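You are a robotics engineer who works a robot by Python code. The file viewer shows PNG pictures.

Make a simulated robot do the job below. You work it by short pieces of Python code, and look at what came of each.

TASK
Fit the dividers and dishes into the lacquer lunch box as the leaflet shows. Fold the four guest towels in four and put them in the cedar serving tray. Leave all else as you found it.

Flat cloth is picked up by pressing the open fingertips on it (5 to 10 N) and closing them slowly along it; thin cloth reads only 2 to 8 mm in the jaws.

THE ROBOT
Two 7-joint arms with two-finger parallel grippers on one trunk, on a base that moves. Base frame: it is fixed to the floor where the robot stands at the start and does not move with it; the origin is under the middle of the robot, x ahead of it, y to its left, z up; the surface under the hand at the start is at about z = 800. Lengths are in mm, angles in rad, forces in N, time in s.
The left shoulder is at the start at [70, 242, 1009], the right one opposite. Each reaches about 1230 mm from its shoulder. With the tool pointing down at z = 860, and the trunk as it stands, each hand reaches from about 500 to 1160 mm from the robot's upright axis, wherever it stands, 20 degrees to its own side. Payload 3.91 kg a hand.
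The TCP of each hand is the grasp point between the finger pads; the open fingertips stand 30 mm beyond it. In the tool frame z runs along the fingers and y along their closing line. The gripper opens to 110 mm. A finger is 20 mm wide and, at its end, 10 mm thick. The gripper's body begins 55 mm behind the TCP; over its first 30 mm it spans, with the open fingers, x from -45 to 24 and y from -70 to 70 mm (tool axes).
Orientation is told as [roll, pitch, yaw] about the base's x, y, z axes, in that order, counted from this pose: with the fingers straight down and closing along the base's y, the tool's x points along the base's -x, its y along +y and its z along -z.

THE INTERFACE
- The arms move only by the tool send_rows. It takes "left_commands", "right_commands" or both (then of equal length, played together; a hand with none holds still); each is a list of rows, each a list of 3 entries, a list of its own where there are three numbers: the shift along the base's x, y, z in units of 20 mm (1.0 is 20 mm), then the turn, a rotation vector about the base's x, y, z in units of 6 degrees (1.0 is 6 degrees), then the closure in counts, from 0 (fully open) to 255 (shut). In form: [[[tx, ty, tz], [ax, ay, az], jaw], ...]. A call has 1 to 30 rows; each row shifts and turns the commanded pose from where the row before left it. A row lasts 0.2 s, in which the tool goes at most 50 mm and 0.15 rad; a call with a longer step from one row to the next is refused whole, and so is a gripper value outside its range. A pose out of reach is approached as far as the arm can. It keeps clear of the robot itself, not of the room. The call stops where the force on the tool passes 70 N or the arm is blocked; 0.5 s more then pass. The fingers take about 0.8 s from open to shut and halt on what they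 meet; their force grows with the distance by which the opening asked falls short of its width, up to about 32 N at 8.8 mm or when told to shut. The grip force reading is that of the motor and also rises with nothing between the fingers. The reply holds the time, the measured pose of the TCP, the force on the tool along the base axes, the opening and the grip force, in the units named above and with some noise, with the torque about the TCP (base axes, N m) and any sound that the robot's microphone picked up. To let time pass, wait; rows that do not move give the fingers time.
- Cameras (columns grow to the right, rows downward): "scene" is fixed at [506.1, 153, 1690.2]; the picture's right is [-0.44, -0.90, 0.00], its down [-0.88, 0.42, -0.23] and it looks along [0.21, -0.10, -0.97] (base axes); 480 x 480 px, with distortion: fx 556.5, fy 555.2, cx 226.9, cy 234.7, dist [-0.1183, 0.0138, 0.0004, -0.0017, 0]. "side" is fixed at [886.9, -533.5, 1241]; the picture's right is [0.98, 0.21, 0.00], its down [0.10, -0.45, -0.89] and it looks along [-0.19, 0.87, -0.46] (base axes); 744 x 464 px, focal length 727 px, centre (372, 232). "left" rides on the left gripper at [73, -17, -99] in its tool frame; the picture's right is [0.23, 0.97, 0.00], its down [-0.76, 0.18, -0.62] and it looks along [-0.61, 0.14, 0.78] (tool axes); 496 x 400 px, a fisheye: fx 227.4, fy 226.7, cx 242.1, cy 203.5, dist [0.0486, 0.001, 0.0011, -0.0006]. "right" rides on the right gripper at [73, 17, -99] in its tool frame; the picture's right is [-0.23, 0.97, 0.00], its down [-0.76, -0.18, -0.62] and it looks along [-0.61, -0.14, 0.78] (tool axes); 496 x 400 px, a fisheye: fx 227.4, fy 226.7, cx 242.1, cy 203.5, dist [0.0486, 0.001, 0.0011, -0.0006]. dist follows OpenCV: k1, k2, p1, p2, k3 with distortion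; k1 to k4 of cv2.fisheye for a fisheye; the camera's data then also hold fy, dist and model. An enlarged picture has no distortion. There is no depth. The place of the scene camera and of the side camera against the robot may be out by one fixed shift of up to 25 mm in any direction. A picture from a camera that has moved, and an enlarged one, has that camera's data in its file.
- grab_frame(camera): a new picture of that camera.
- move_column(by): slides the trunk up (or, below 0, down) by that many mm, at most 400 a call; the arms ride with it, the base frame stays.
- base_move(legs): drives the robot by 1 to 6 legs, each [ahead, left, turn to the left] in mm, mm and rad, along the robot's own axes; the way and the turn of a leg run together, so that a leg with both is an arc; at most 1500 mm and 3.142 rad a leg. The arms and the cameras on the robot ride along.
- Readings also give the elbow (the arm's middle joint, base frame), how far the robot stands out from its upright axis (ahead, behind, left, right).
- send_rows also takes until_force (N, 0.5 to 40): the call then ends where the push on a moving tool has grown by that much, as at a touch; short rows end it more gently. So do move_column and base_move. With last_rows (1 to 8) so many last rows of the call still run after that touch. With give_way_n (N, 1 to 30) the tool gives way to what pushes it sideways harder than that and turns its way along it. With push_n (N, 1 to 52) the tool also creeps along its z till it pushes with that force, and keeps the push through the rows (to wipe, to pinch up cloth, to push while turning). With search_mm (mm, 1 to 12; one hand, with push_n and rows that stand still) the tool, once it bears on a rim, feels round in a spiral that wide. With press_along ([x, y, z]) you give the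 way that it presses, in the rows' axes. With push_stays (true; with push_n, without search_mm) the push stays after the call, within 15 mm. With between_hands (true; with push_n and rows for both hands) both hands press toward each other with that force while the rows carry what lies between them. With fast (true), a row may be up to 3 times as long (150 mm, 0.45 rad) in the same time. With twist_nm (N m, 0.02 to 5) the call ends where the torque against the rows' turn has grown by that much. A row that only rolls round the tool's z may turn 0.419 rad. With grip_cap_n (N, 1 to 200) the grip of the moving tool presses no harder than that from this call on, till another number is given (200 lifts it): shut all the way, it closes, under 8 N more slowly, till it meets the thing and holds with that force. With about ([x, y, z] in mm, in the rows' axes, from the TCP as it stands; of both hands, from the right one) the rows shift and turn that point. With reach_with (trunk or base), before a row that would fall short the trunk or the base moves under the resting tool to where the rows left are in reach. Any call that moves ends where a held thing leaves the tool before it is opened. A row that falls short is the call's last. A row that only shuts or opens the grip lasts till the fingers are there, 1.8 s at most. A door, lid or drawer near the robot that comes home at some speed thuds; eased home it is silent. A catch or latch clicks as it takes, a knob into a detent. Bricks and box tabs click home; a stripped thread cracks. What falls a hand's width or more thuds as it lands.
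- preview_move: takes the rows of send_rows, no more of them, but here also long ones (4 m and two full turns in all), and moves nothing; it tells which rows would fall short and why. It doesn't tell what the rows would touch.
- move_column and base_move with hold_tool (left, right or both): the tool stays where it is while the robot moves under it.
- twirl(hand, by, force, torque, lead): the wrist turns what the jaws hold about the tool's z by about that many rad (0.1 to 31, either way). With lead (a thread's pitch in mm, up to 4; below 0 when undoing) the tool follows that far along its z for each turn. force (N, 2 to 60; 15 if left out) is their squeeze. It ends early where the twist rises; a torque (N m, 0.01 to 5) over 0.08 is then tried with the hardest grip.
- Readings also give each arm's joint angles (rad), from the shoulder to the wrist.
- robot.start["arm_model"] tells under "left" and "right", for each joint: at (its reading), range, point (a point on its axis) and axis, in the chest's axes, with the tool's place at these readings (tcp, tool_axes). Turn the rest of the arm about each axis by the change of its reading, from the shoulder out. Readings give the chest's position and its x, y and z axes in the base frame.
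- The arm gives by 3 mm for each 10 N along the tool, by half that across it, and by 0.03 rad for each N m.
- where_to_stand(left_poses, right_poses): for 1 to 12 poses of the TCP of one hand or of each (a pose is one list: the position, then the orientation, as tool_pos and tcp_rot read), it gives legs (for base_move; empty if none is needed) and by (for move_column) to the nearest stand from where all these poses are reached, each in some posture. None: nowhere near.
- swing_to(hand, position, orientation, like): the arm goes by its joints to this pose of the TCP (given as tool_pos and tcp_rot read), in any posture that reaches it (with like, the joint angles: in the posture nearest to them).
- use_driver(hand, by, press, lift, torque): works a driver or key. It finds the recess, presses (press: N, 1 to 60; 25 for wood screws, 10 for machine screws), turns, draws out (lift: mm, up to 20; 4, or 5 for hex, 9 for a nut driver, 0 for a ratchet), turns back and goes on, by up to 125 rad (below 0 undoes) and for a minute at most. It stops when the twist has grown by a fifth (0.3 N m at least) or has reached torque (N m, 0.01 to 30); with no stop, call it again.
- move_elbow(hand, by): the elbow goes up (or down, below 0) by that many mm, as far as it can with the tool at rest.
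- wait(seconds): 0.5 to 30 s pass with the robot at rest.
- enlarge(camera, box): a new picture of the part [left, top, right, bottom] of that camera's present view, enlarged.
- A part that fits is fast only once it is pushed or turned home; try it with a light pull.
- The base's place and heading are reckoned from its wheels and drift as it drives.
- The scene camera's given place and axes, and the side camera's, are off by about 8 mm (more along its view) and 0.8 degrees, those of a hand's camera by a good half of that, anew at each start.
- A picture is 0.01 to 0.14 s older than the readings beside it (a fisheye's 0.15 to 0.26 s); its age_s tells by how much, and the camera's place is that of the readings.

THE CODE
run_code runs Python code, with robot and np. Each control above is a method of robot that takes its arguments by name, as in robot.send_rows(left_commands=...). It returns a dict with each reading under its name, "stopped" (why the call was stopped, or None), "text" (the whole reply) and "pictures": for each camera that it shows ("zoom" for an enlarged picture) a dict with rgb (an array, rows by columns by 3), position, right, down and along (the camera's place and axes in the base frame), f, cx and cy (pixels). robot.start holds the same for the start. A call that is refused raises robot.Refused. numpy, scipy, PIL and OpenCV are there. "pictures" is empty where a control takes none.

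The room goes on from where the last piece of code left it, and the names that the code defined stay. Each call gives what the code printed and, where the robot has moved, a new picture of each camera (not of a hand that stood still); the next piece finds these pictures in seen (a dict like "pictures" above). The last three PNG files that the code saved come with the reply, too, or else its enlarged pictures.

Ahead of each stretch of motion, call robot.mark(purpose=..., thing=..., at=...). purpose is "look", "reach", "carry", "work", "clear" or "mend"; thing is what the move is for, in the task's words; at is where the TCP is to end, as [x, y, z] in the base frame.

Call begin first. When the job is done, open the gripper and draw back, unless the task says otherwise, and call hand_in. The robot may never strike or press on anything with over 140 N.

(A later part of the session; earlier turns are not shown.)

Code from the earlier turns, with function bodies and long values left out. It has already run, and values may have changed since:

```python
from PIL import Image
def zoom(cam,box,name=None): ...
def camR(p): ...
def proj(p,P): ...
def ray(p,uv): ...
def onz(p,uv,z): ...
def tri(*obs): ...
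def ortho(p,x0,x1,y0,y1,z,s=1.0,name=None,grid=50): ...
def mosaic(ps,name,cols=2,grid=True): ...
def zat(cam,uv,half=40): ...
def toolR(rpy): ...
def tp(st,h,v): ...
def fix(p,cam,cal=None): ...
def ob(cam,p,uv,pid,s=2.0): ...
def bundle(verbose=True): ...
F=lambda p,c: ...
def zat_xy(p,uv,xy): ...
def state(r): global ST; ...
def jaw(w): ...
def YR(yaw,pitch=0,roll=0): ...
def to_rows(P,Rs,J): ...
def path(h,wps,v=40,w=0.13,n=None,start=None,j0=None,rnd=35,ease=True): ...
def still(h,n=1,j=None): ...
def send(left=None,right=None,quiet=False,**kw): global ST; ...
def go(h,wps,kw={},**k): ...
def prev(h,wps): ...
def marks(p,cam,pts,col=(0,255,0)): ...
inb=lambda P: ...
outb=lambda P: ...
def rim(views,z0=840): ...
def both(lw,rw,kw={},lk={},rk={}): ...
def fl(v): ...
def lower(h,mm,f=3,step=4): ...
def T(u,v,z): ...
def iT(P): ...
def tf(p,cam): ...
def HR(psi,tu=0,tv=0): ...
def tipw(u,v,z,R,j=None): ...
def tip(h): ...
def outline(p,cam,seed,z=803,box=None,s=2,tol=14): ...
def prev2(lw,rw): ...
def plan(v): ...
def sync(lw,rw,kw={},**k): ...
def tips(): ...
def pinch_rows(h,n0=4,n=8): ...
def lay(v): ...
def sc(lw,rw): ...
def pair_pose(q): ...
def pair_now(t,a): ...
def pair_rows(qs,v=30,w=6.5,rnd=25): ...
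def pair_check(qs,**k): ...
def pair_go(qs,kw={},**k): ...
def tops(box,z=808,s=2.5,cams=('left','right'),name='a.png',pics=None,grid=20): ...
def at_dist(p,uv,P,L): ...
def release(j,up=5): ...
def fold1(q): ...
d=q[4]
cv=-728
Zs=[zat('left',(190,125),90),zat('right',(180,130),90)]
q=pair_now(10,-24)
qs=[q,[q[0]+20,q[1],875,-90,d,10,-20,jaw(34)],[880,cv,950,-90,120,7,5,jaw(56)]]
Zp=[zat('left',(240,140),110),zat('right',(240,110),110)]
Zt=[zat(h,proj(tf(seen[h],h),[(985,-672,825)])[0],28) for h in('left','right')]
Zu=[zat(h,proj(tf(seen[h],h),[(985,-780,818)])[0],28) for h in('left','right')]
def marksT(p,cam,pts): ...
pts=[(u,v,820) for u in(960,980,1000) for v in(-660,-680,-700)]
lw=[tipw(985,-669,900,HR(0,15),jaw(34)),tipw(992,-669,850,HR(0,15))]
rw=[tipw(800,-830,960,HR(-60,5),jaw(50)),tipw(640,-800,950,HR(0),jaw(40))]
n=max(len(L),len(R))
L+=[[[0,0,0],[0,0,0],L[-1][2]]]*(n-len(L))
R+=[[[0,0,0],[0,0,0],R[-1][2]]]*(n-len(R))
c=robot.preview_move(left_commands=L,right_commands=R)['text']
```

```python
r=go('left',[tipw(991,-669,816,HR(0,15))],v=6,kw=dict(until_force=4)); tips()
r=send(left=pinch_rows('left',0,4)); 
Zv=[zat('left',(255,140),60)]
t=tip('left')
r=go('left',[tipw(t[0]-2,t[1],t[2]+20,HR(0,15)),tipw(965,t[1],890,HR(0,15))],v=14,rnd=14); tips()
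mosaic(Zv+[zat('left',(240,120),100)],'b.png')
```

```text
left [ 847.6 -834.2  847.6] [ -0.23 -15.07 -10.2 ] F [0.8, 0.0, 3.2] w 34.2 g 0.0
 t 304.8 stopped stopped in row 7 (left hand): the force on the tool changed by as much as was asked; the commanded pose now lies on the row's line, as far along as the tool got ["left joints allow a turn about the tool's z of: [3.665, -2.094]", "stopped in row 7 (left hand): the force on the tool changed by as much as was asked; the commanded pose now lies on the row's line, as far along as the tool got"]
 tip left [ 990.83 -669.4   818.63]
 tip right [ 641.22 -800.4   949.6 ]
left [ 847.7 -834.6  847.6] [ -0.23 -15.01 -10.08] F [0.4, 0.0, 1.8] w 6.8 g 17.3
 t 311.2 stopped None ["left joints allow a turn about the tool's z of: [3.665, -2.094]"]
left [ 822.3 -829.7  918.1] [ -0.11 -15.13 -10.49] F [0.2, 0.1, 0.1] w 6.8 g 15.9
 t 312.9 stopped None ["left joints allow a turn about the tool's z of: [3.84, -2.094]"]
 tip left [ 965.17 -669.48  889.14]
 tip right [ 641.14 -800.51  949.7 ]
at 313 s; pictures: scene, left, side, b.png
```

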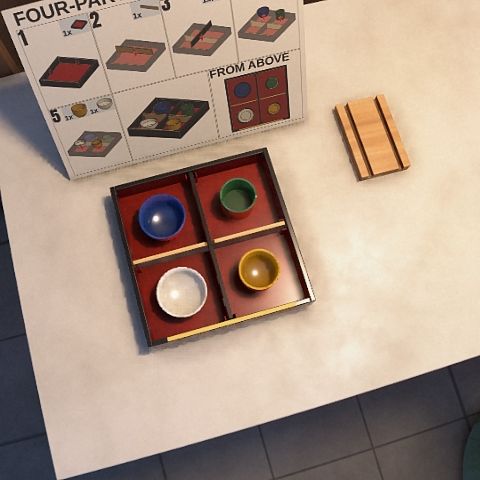

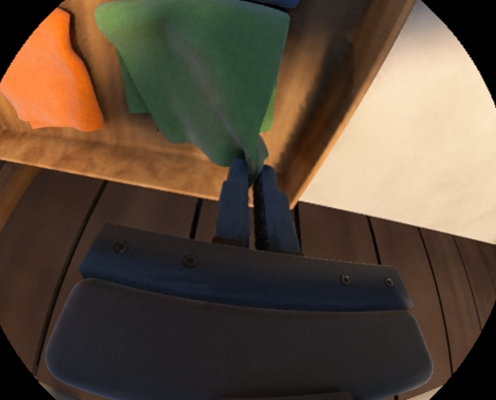

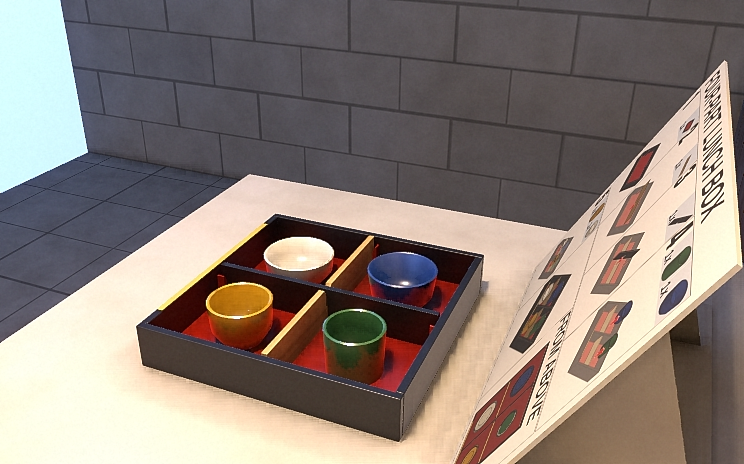

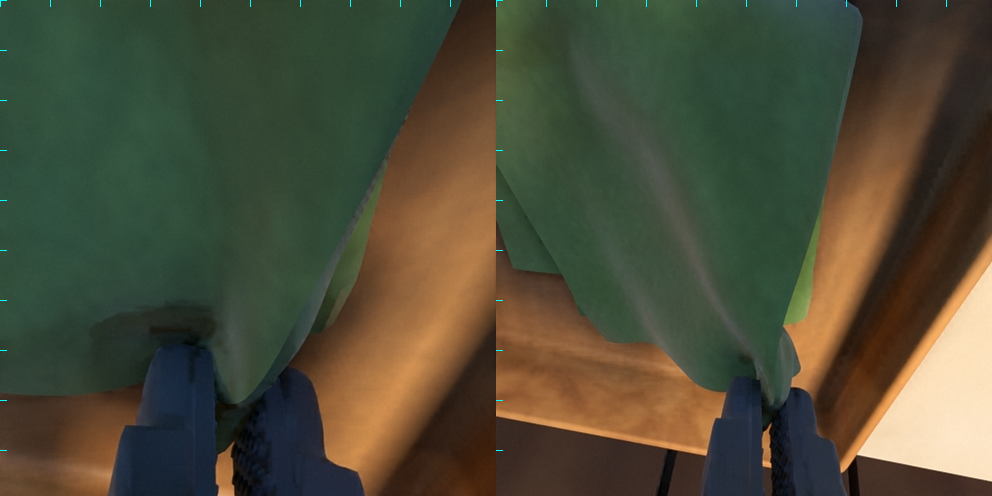

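```python
lw=[tipw(925,-680,1000,HR(0,18)),tipw(915,-690,1165,HR(0,22)),tipw(700,-540,1170,HR(0,10)),tipw(470,-450,1125,HR(0,0))]
c=robot.preview_move(left_commands=path('left',lw,v=35,rnd=35))['text']; print(c); assert 'every' in c
robot.mark(purpose='mend',thing='green guest towel',at=fl(T(690,-450,845)))
r=go('left',lw,v=30,rnd=35); tips()
mosaic([zat('left',(240,130),70),zoom('right',[380,20,496,330])],'b.png')
```

```text
every row is in reach
left [ 381.3 -526.2 1156.3] [  0.17  -0.17 -10.03] F [-0.1, -0.2, -0.3] w 6.5 g 15.4
 t 319.1 stopped None ["left joints allow a turn about the tool's z of: [4.363, -1.745]"]
 tip left [ 469.29 -449.5  1126.3 ]
 tip right [ 641.15 -799.53  950.  ]
at 321 s; pictures: scene, left, side, b.png
```

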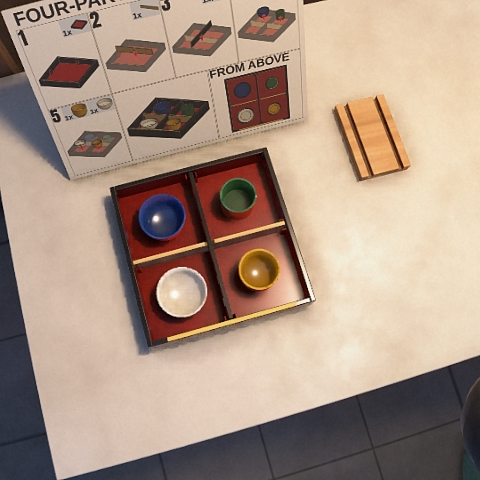

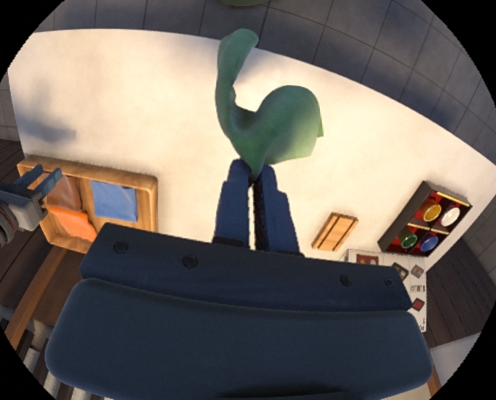

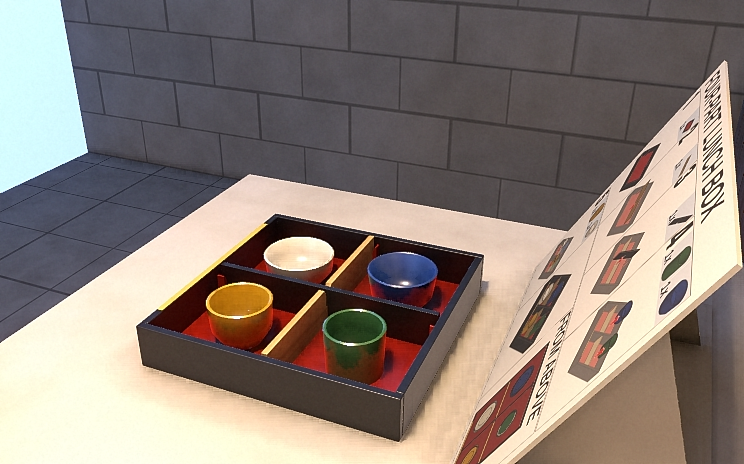

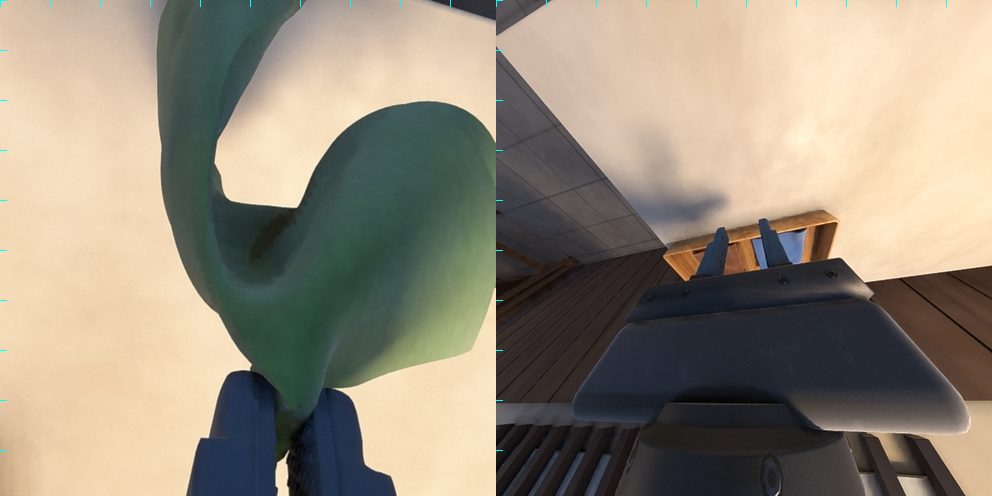

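```python
lw=[tipw(475,-420,1078,HR(35)),tipw(690,-420,862,HR(35,-8)),tipw(750,-420,822,HR(30,-10))]
c=robot.preview_move(left_commands=path('left',lw,v=22,rnd=25))['text']; print(c); assert 'every' in c
r=go('left',lw,v=20,w=0.1,rnd=25); tips()
tops((430,800,-600,-230),z=806,s=2,cams=('left','right'))
mosaic([zoom('left',[60,0,400,220])],'b.png',cols=1)
```

```text
every row is in reach
left [ 667.9 -548.9  850.6] [ 4.93  8.59 20.  ] F [-0.4, -0.3, -0.1] w 4.3 g 31.5
 t 330.0 stopped None ["left joints allow a turn about the tool's z of: [4.363, -1.571]"]
 tip left [ 750.09 -420.73  821.05]
 tip right [ 641.4  -799.78  949.6 ]
at 330 s; pictures: scene, left, side, a.png, b.png
```

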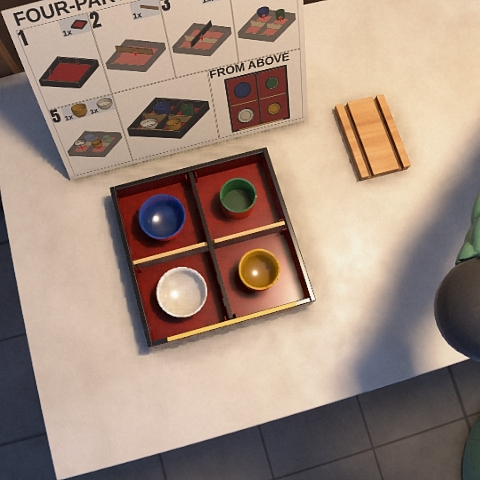

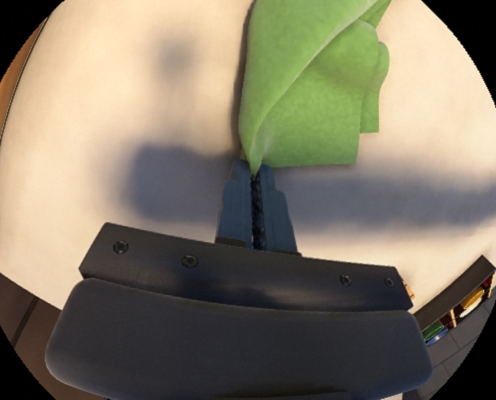

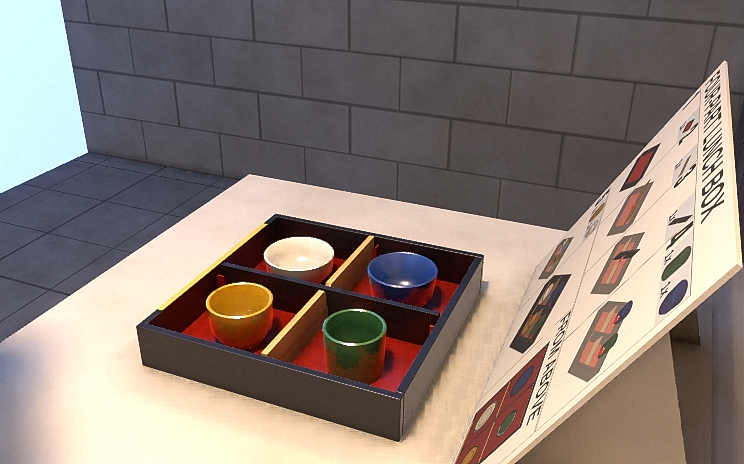

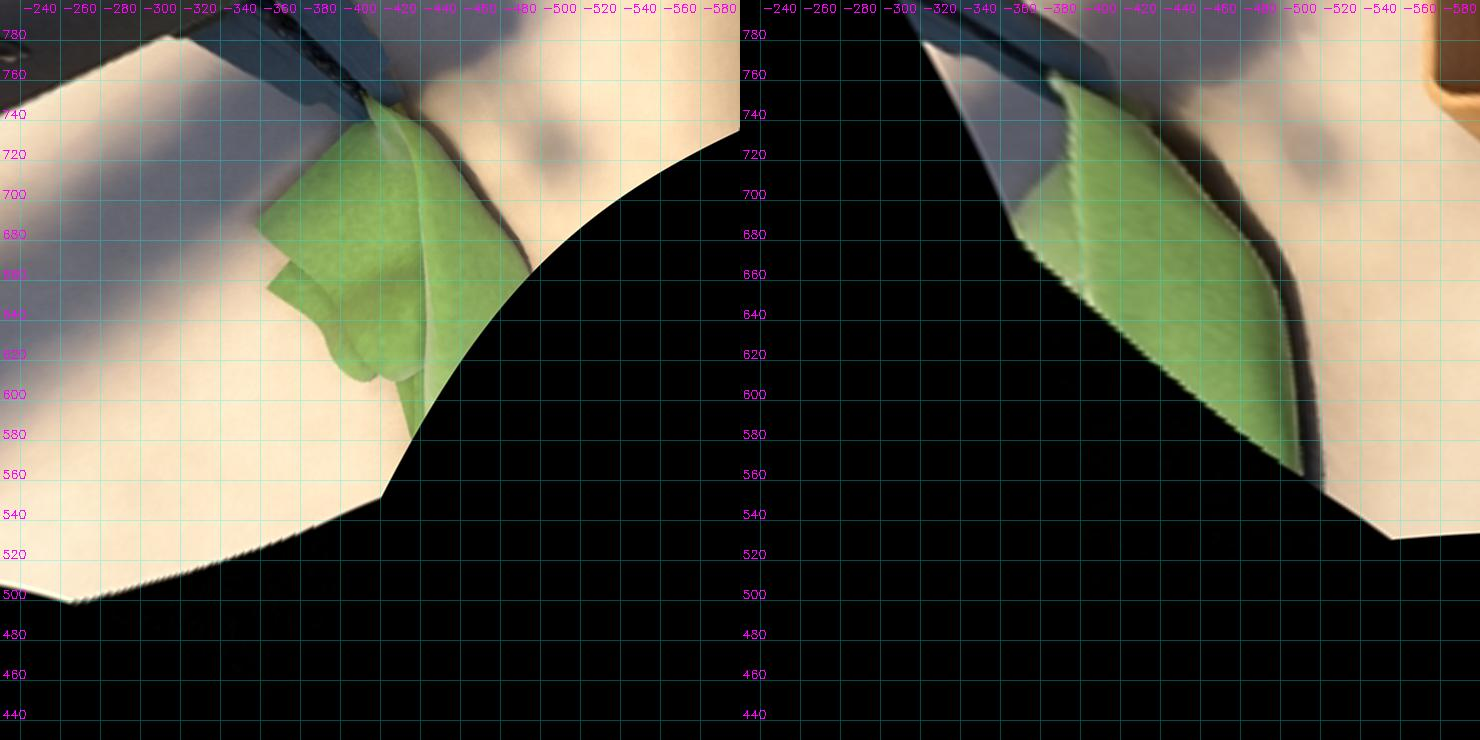

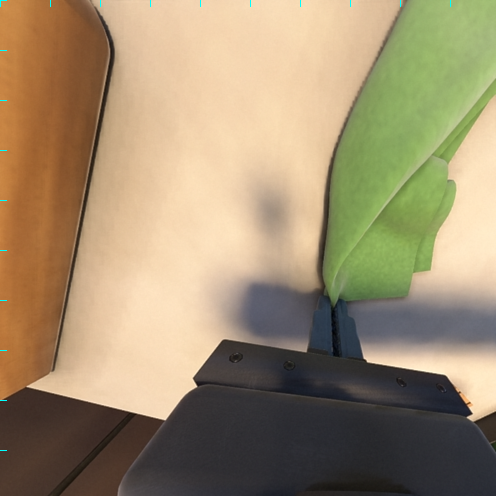

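```python
send(left=still('left',1,jaw(40)),quiet=True)
lw=[tipw(765,-415,880,HR(30,-8)),tipw(640,-330,930,HR(-30),jaw(60))]
rw=[tipw(580,-700,950,HR(0),jaw(60)),tipw(520,-530,940,HR(0),jaw(60))]
c=sc(lw,rw); print(c); assert 'every' in c
robot.mark(purpose='mend',thing='green guest towel',at=fl(T(640,-330,960)))
r=sync(lw,rw,v=30); tips()
tops((430,800,-600,-230),z=806,s=2.2)
mosaic([zoom('left',[60,0,340,200]),zoom('right',[230,20,470,260])],'b.png')
```

```text
every row is in reach
left [ 571.2 -438.5  959.8] [ -0.11   0.4  -40.62] F [0.0, -0.1, -0.2] w 59.4 g 0.1
right [ 416.5 -613.7  970.4] [  0.     0.11 -10.6 ] F [-0.3, 0.3, -0.3] w 59.8 g 0.1
 t 333.8 stopped None ["left joints allow a turn about the tool's z of: [3.491, -2.618]", "right joints allow a turn about the tool's z of: [5.411, -1.396]"]
 tip left [ 640.16 -329.31  929.8 ]
 tip right [ 519.41 -529.39  940.4 ]
at 334 s; pictures: scene, right, left, side, a.png, b.png
```

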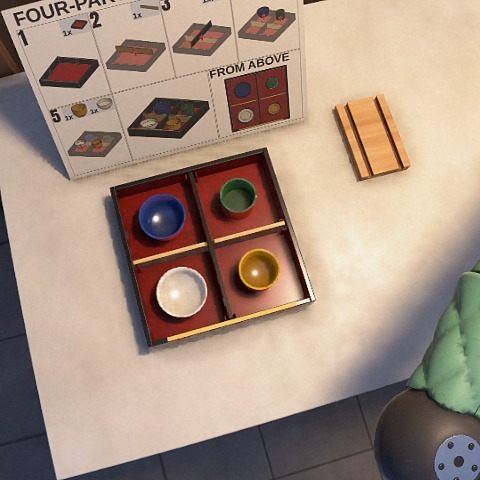

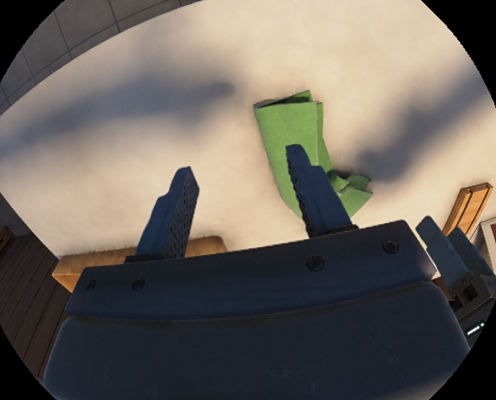

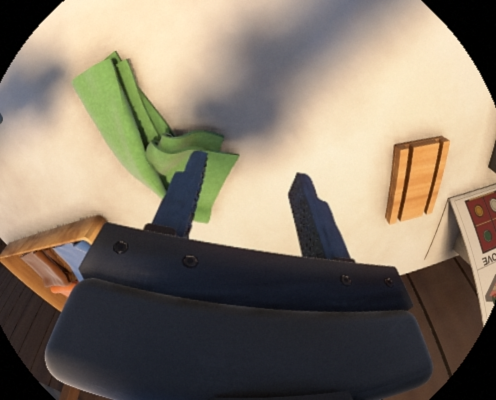

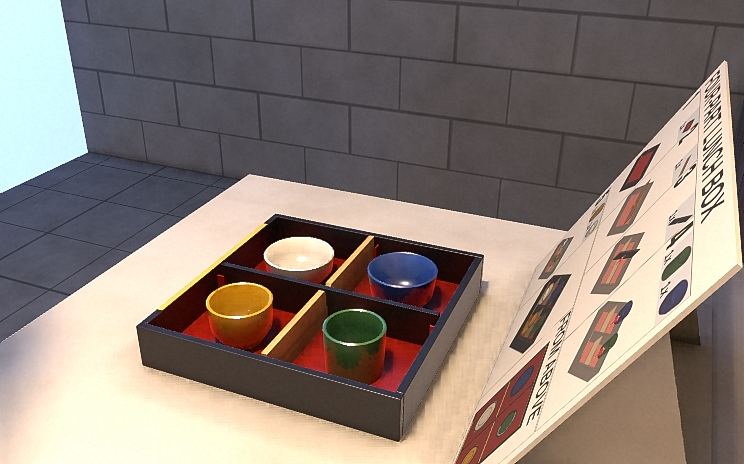

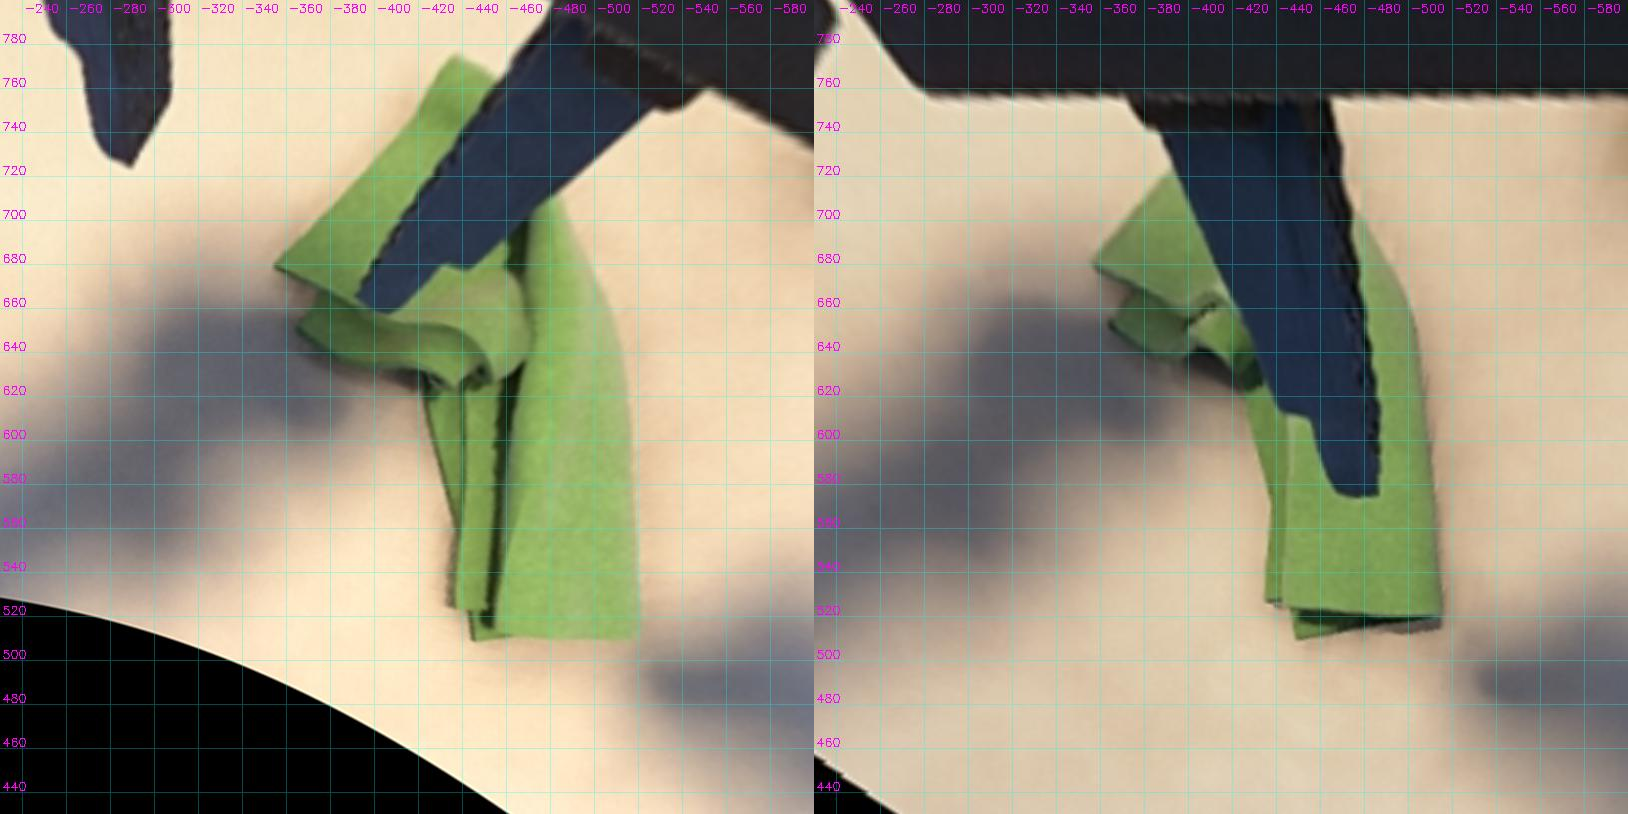

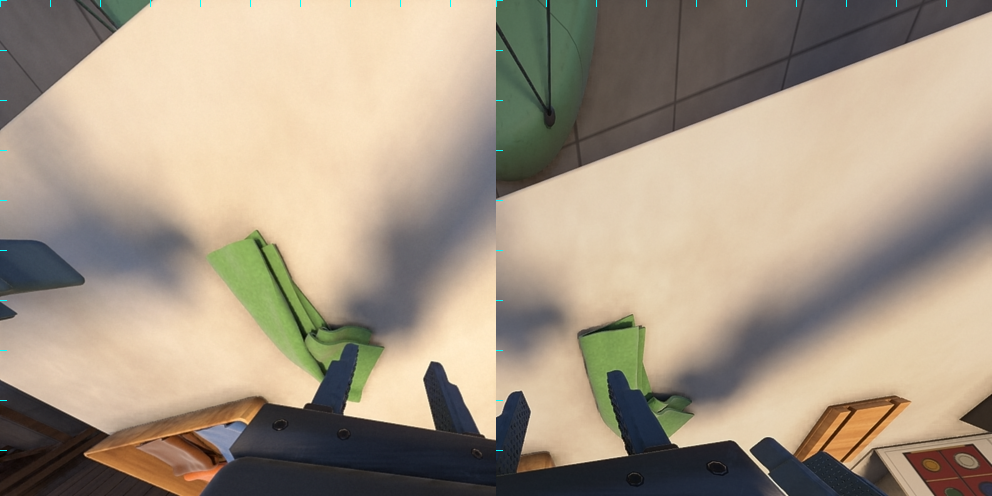

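```python
def zT(h,P,half):
    p=robot.grab_frame(camera=h)['pictures'][h]; return zat(h,proj(tf(p,h),[P])[0],half)
Zw=[zT('left',(650,-400,812),48),zT('left',(530,-470,812),35),zT('right',(525,-470,812),40),zT('right',(650,-390,812),35)]
mosaic(Zw,'a.png')
```

```text
at 334 s; pictures: a.png
```

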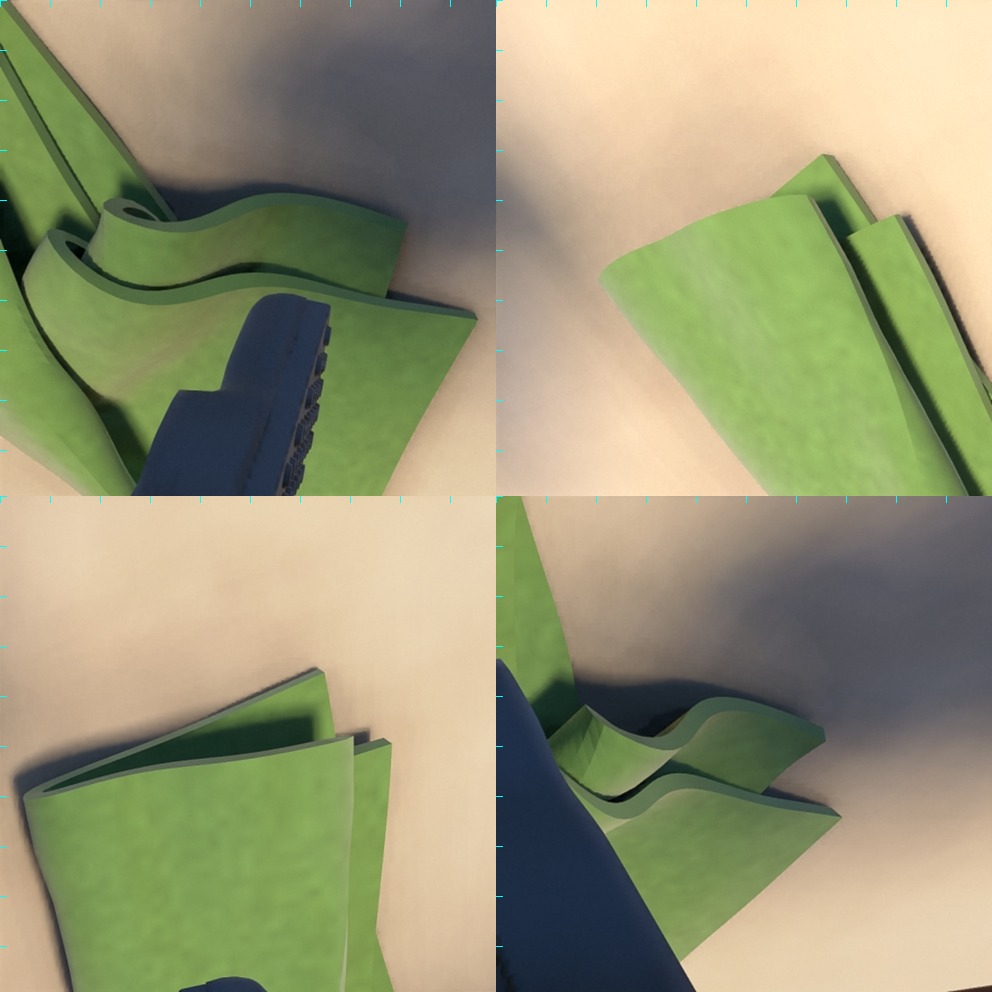

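```python
pl,pr=tf(Zw[0],'left'),tf(Zw[3],'right')
print('Yhead',tri((pl,(477,320)),(pr,(346,321))),'Xhead',tri((pl,(406,226)),(pr,(330,245))))
print('Y edge',onz(pl,[(477,320),(430,400),(384,495)],805),'X edge',onz(pl,[(406,226),(386,296)],804))
lw=[tipw(610,-230,930,HR(-31),jaw(38)),tipw(610,-215,925,HR(-31),jaw(38))]
rw=[tipw(640,-440,930,HR(40),jaw(34)),tipw(700.5,-378,860,HR(48),jaw(34))]
c=sc(lw+[lw[-1]]*3+[tipw(660,-395,805,HR(-31))],rw+[tipw(700.5,-378,804,HR(48)),tipw(720,-440,890,HR(-30)),tipw(735,-545,885,HR(-130,0,15)),tipw(735,-545,885,HR(-130,0,15))]); print(c)
```

```text
Yhead (array([ 681.75, -354.02,  805.74]), [0.3, 0.3]) Xhead (array([ 651.49, -363.51,  809.36]), [1.5, 1.5])
Y edge [[ 681.81 -353.99  805.  ]
 [ 701.79 -374.41  805.  ]
 [ 729.48 -398.94  805.  ]] X edge [[ 651.93 -363.81  804.  ]
 [ 668.57 -375.55  804.  ]]
every row is in reach
at 334 s; pictures: scene, side
```

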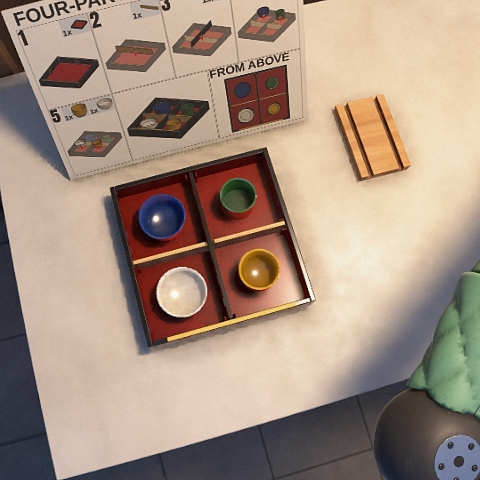

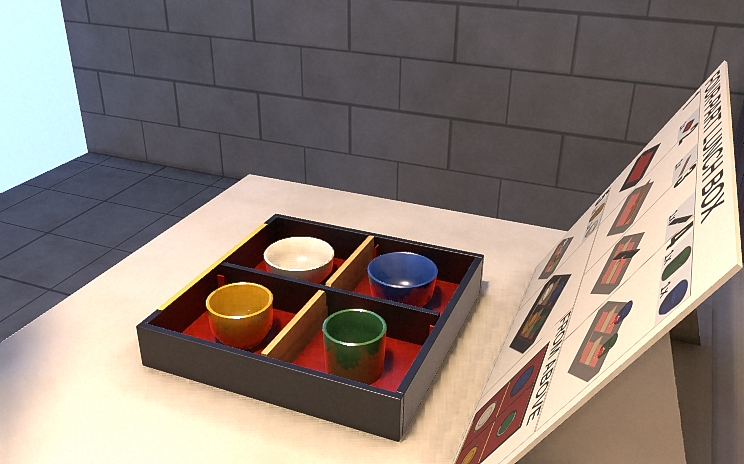

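```python
print(tips())
tops((470,850,-620,-280),z=806,s=2.5)
```

```text
tip left [ 640.16 -329.31  929.8 ]
 tip right [ 519.41 -529.39  940.4 ]
None
at 334 s; pictures: a.png
```

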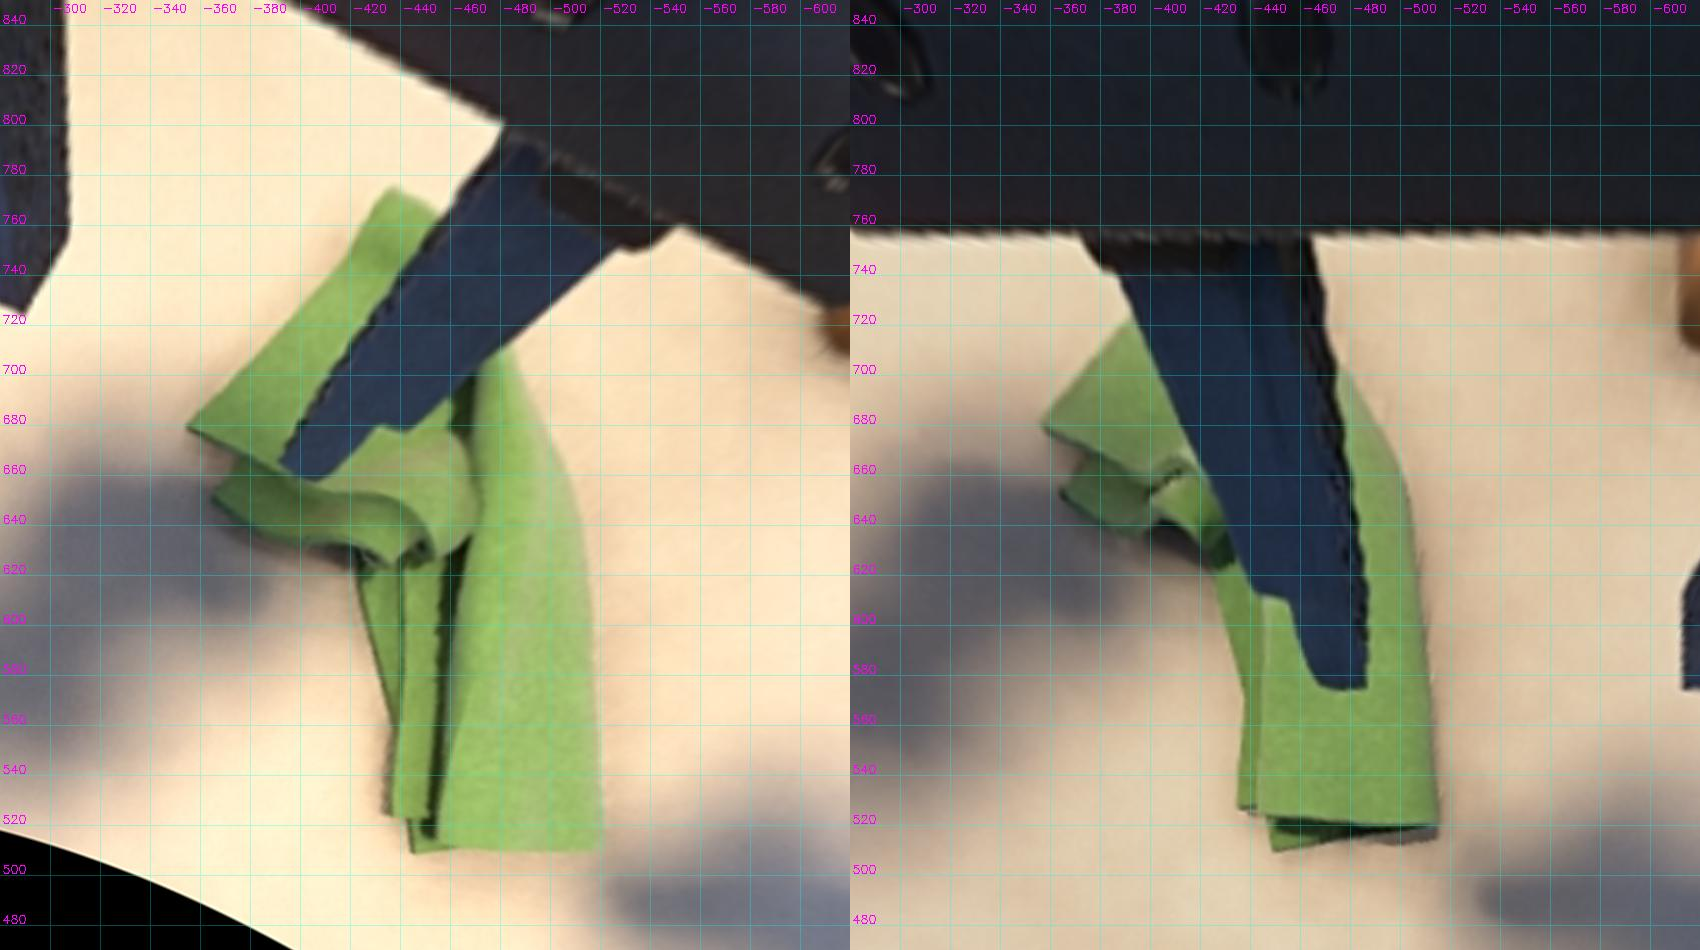

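```python
a=robot.grab_frame(camera='scene')['pictures']['scene']['rgb']; b=robot.grab_frame(camera='side')['pictures']['side']['rgb']
l=robot.grab_frame(camera='left')['pictures']['left']['rgb']; r_=robot.grab_frame(camera='right')['pictures']['right']['rgb']
W=np.zeros((880,1240,3),np.uint8); W[:480,:480]=a; W[:464,490:490+744]=b; W[480:,:496]=l; W[480:,500:996]=r_
Image.fromarray(W).save('b.png')
print(sc(lw,rw))
```

```text
every row is in reach
at 334 s; pictures: scene, side, b.png
```

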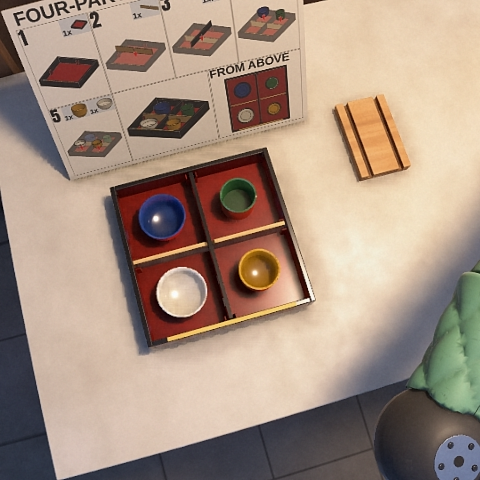

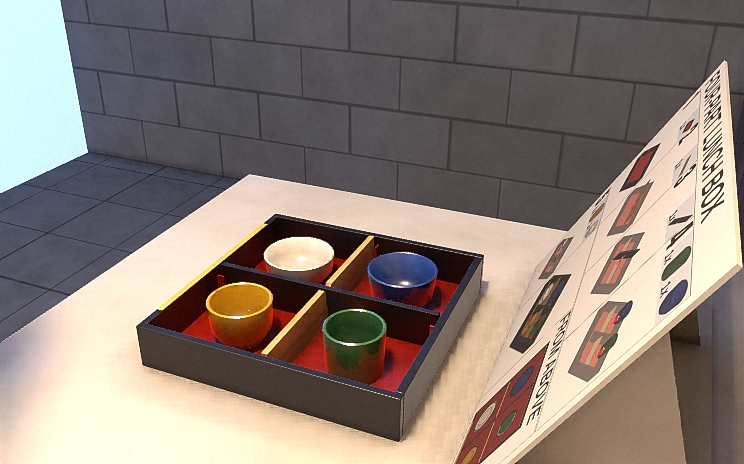

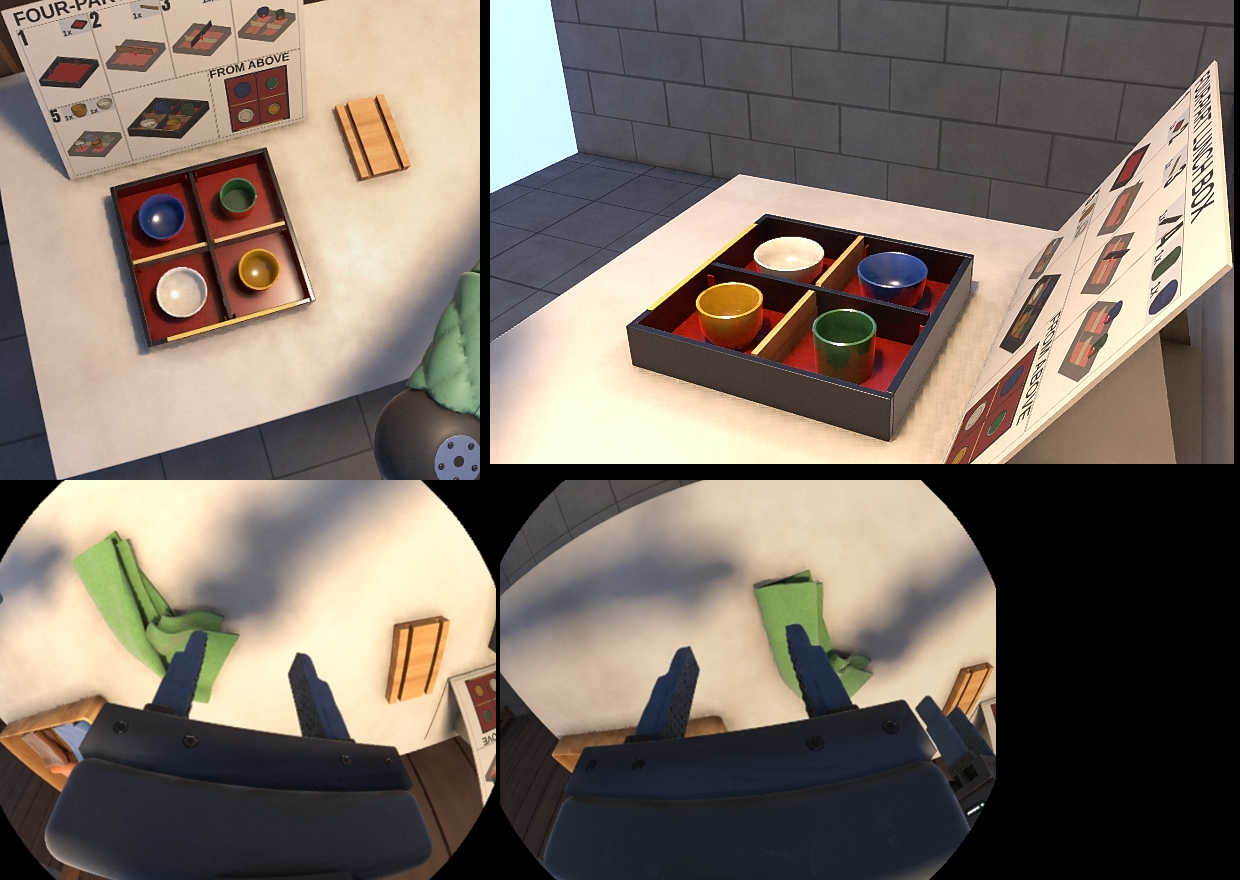

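```python
robot.mark(purpose='mend',thing='green guest towel',at=fl(T(701,-377,838)))
sync(lw,rw); tips()
tops((610,790,-480,-300),z=806,s=4.5)
```

```text
left [ 562.7 -320.7  954.7] [  0.     0.11 -41.2 ] F [-0.1, 0.0, 0.0] w 37.8 g 0.0
right [ 621.7 -496.4  889. ] [ 0.11  0.11 37.99] F [-0.2, 0.3, 0.1] w 35.3 g 0.2
 t 336.8 stopped None ["left joints allow a turn about the tool's z of: [3.316, -2.618]", "right joints allow a turn about the tool's z of: [6.109, -0.349]"]
 tip left [ 610.9  -214.95  924.7 ]
 tip right [ 700.32 -377.31  859.  ]
at 337 s; pictures: scene, right, left, side, a.png
```

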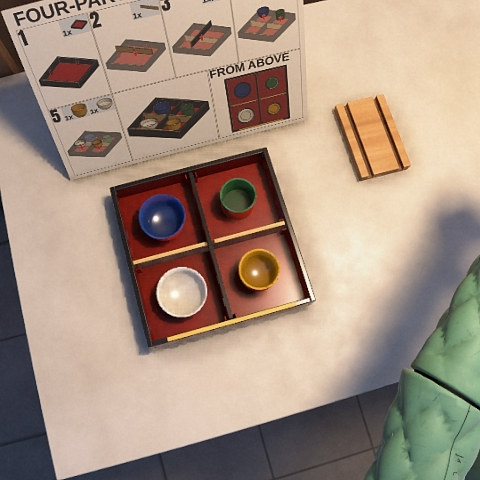

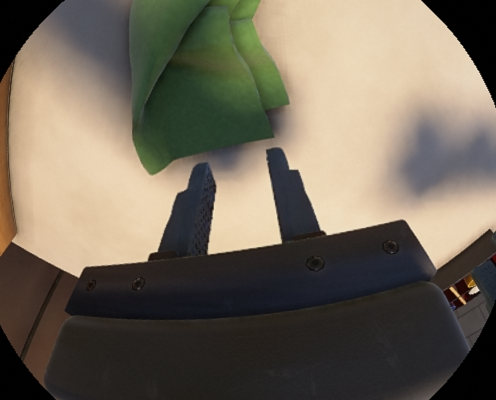

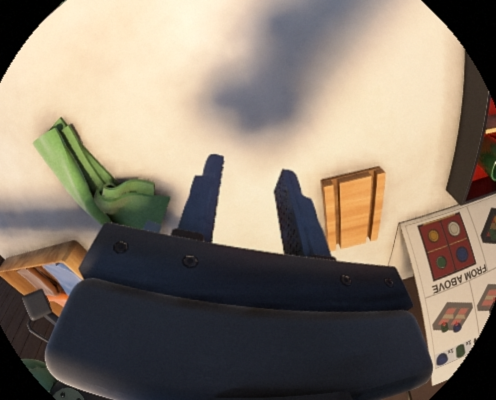

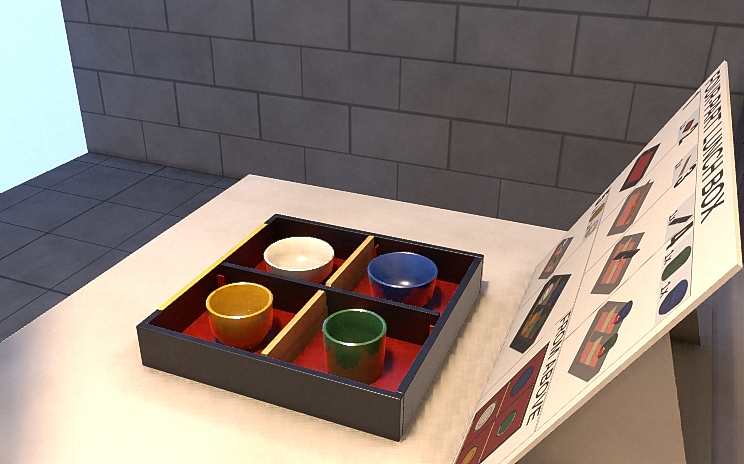

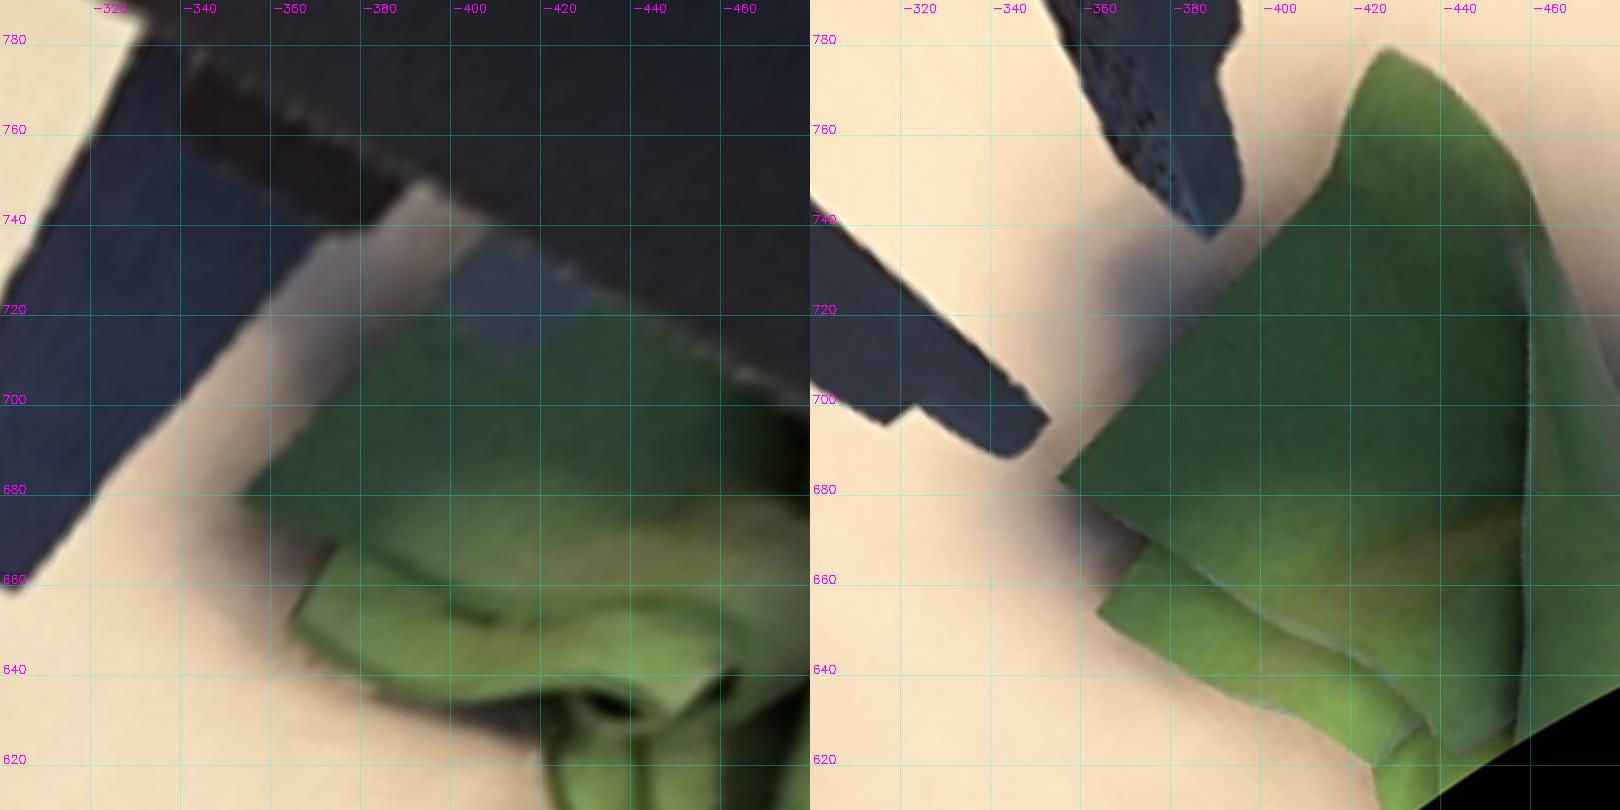

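```python
robot.mark(purpose='mend',thing='green guest towel',at=fl(T(701,-377,838)))
go('right',[tipw(701.3,-377,808,HR(47),jaw(34))],v=25)
send(right=pinch_rows('right',3,6),push_n=7); tips()
p1=zT('right',(700,-380,808),90); p2=zT('left',(690,-390,808),45)
mosaic([p1,p2],'a.png')
```

```text
right [ 622.1 -496.3  838.7] [ 0.11 -0.29 36.73] F [-0.2, 0.7, 0.1] w 33.5 g 0.2
 t 338.4 stopped None ["right joints allow a turn about the tool's z of: [6.109, -0.349]"]
right [ 623.  -496.4  835. ] [-0.23 -0.23 36.73] F [-1.0, -0.4, 6.8] w 6.1 g 3.4
 t 346.4 stopped None ["right joints allow a turn about the tool's z of: [6.109, -0.349]"]
 tip left [ 610.8  -214.96  924.8 ]
 tip right [ 701.85 -377.07  805.  ]
at 346 s; pictures: scene, right, side, a.png
```

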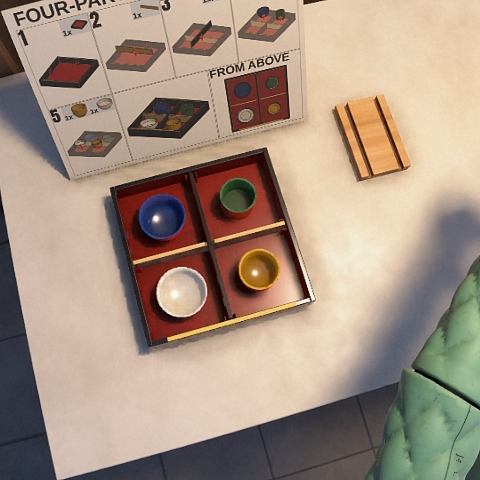

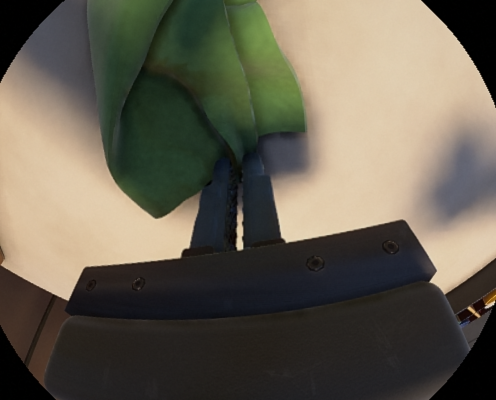

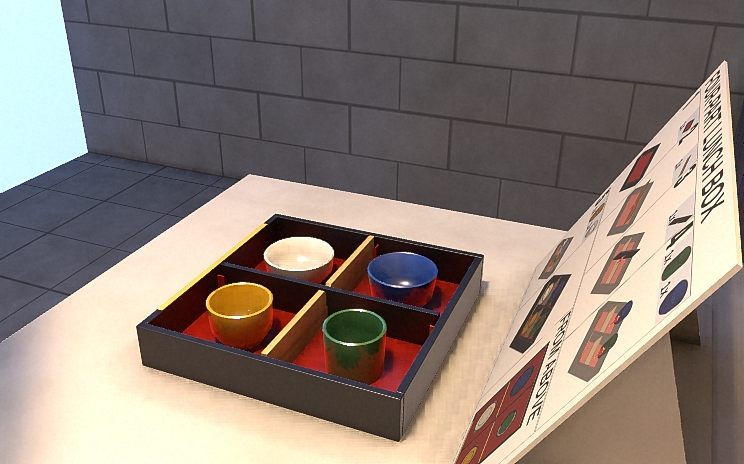

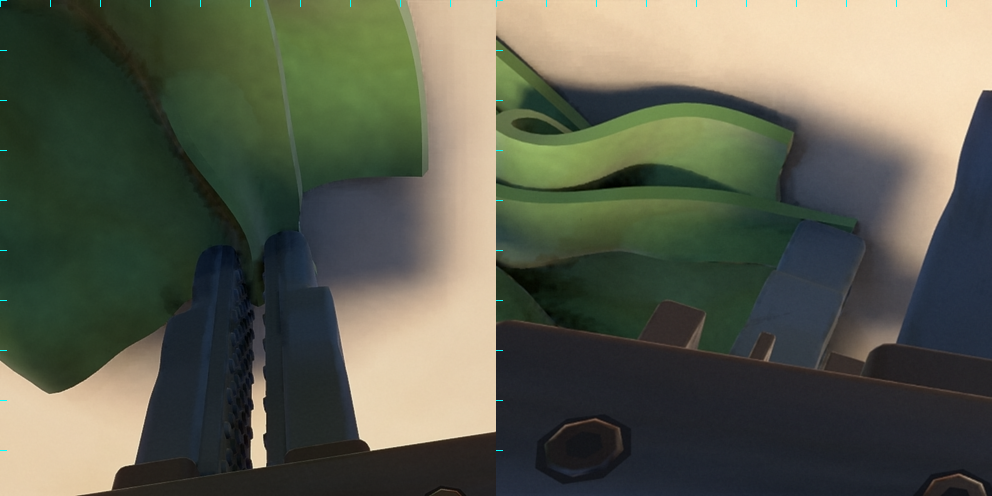

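```python
rw=[tipw(706,-392,850,HR(47),255),tipw(718,-445,892,HR(47,0,5),255),tipw(730,-535,885,HR(47,0,15),255)]
lw=[tipw(612,-218,925,HR(-31),jaw(38)),tipw(620,-250,915,HR(-31),jaw(38)),tipw(635,-320,900,HR(-31),jaw(38))]
print(sc(lw,rw))
```

```text
every row is in reach
at 346 s; pictures: scene, side
```

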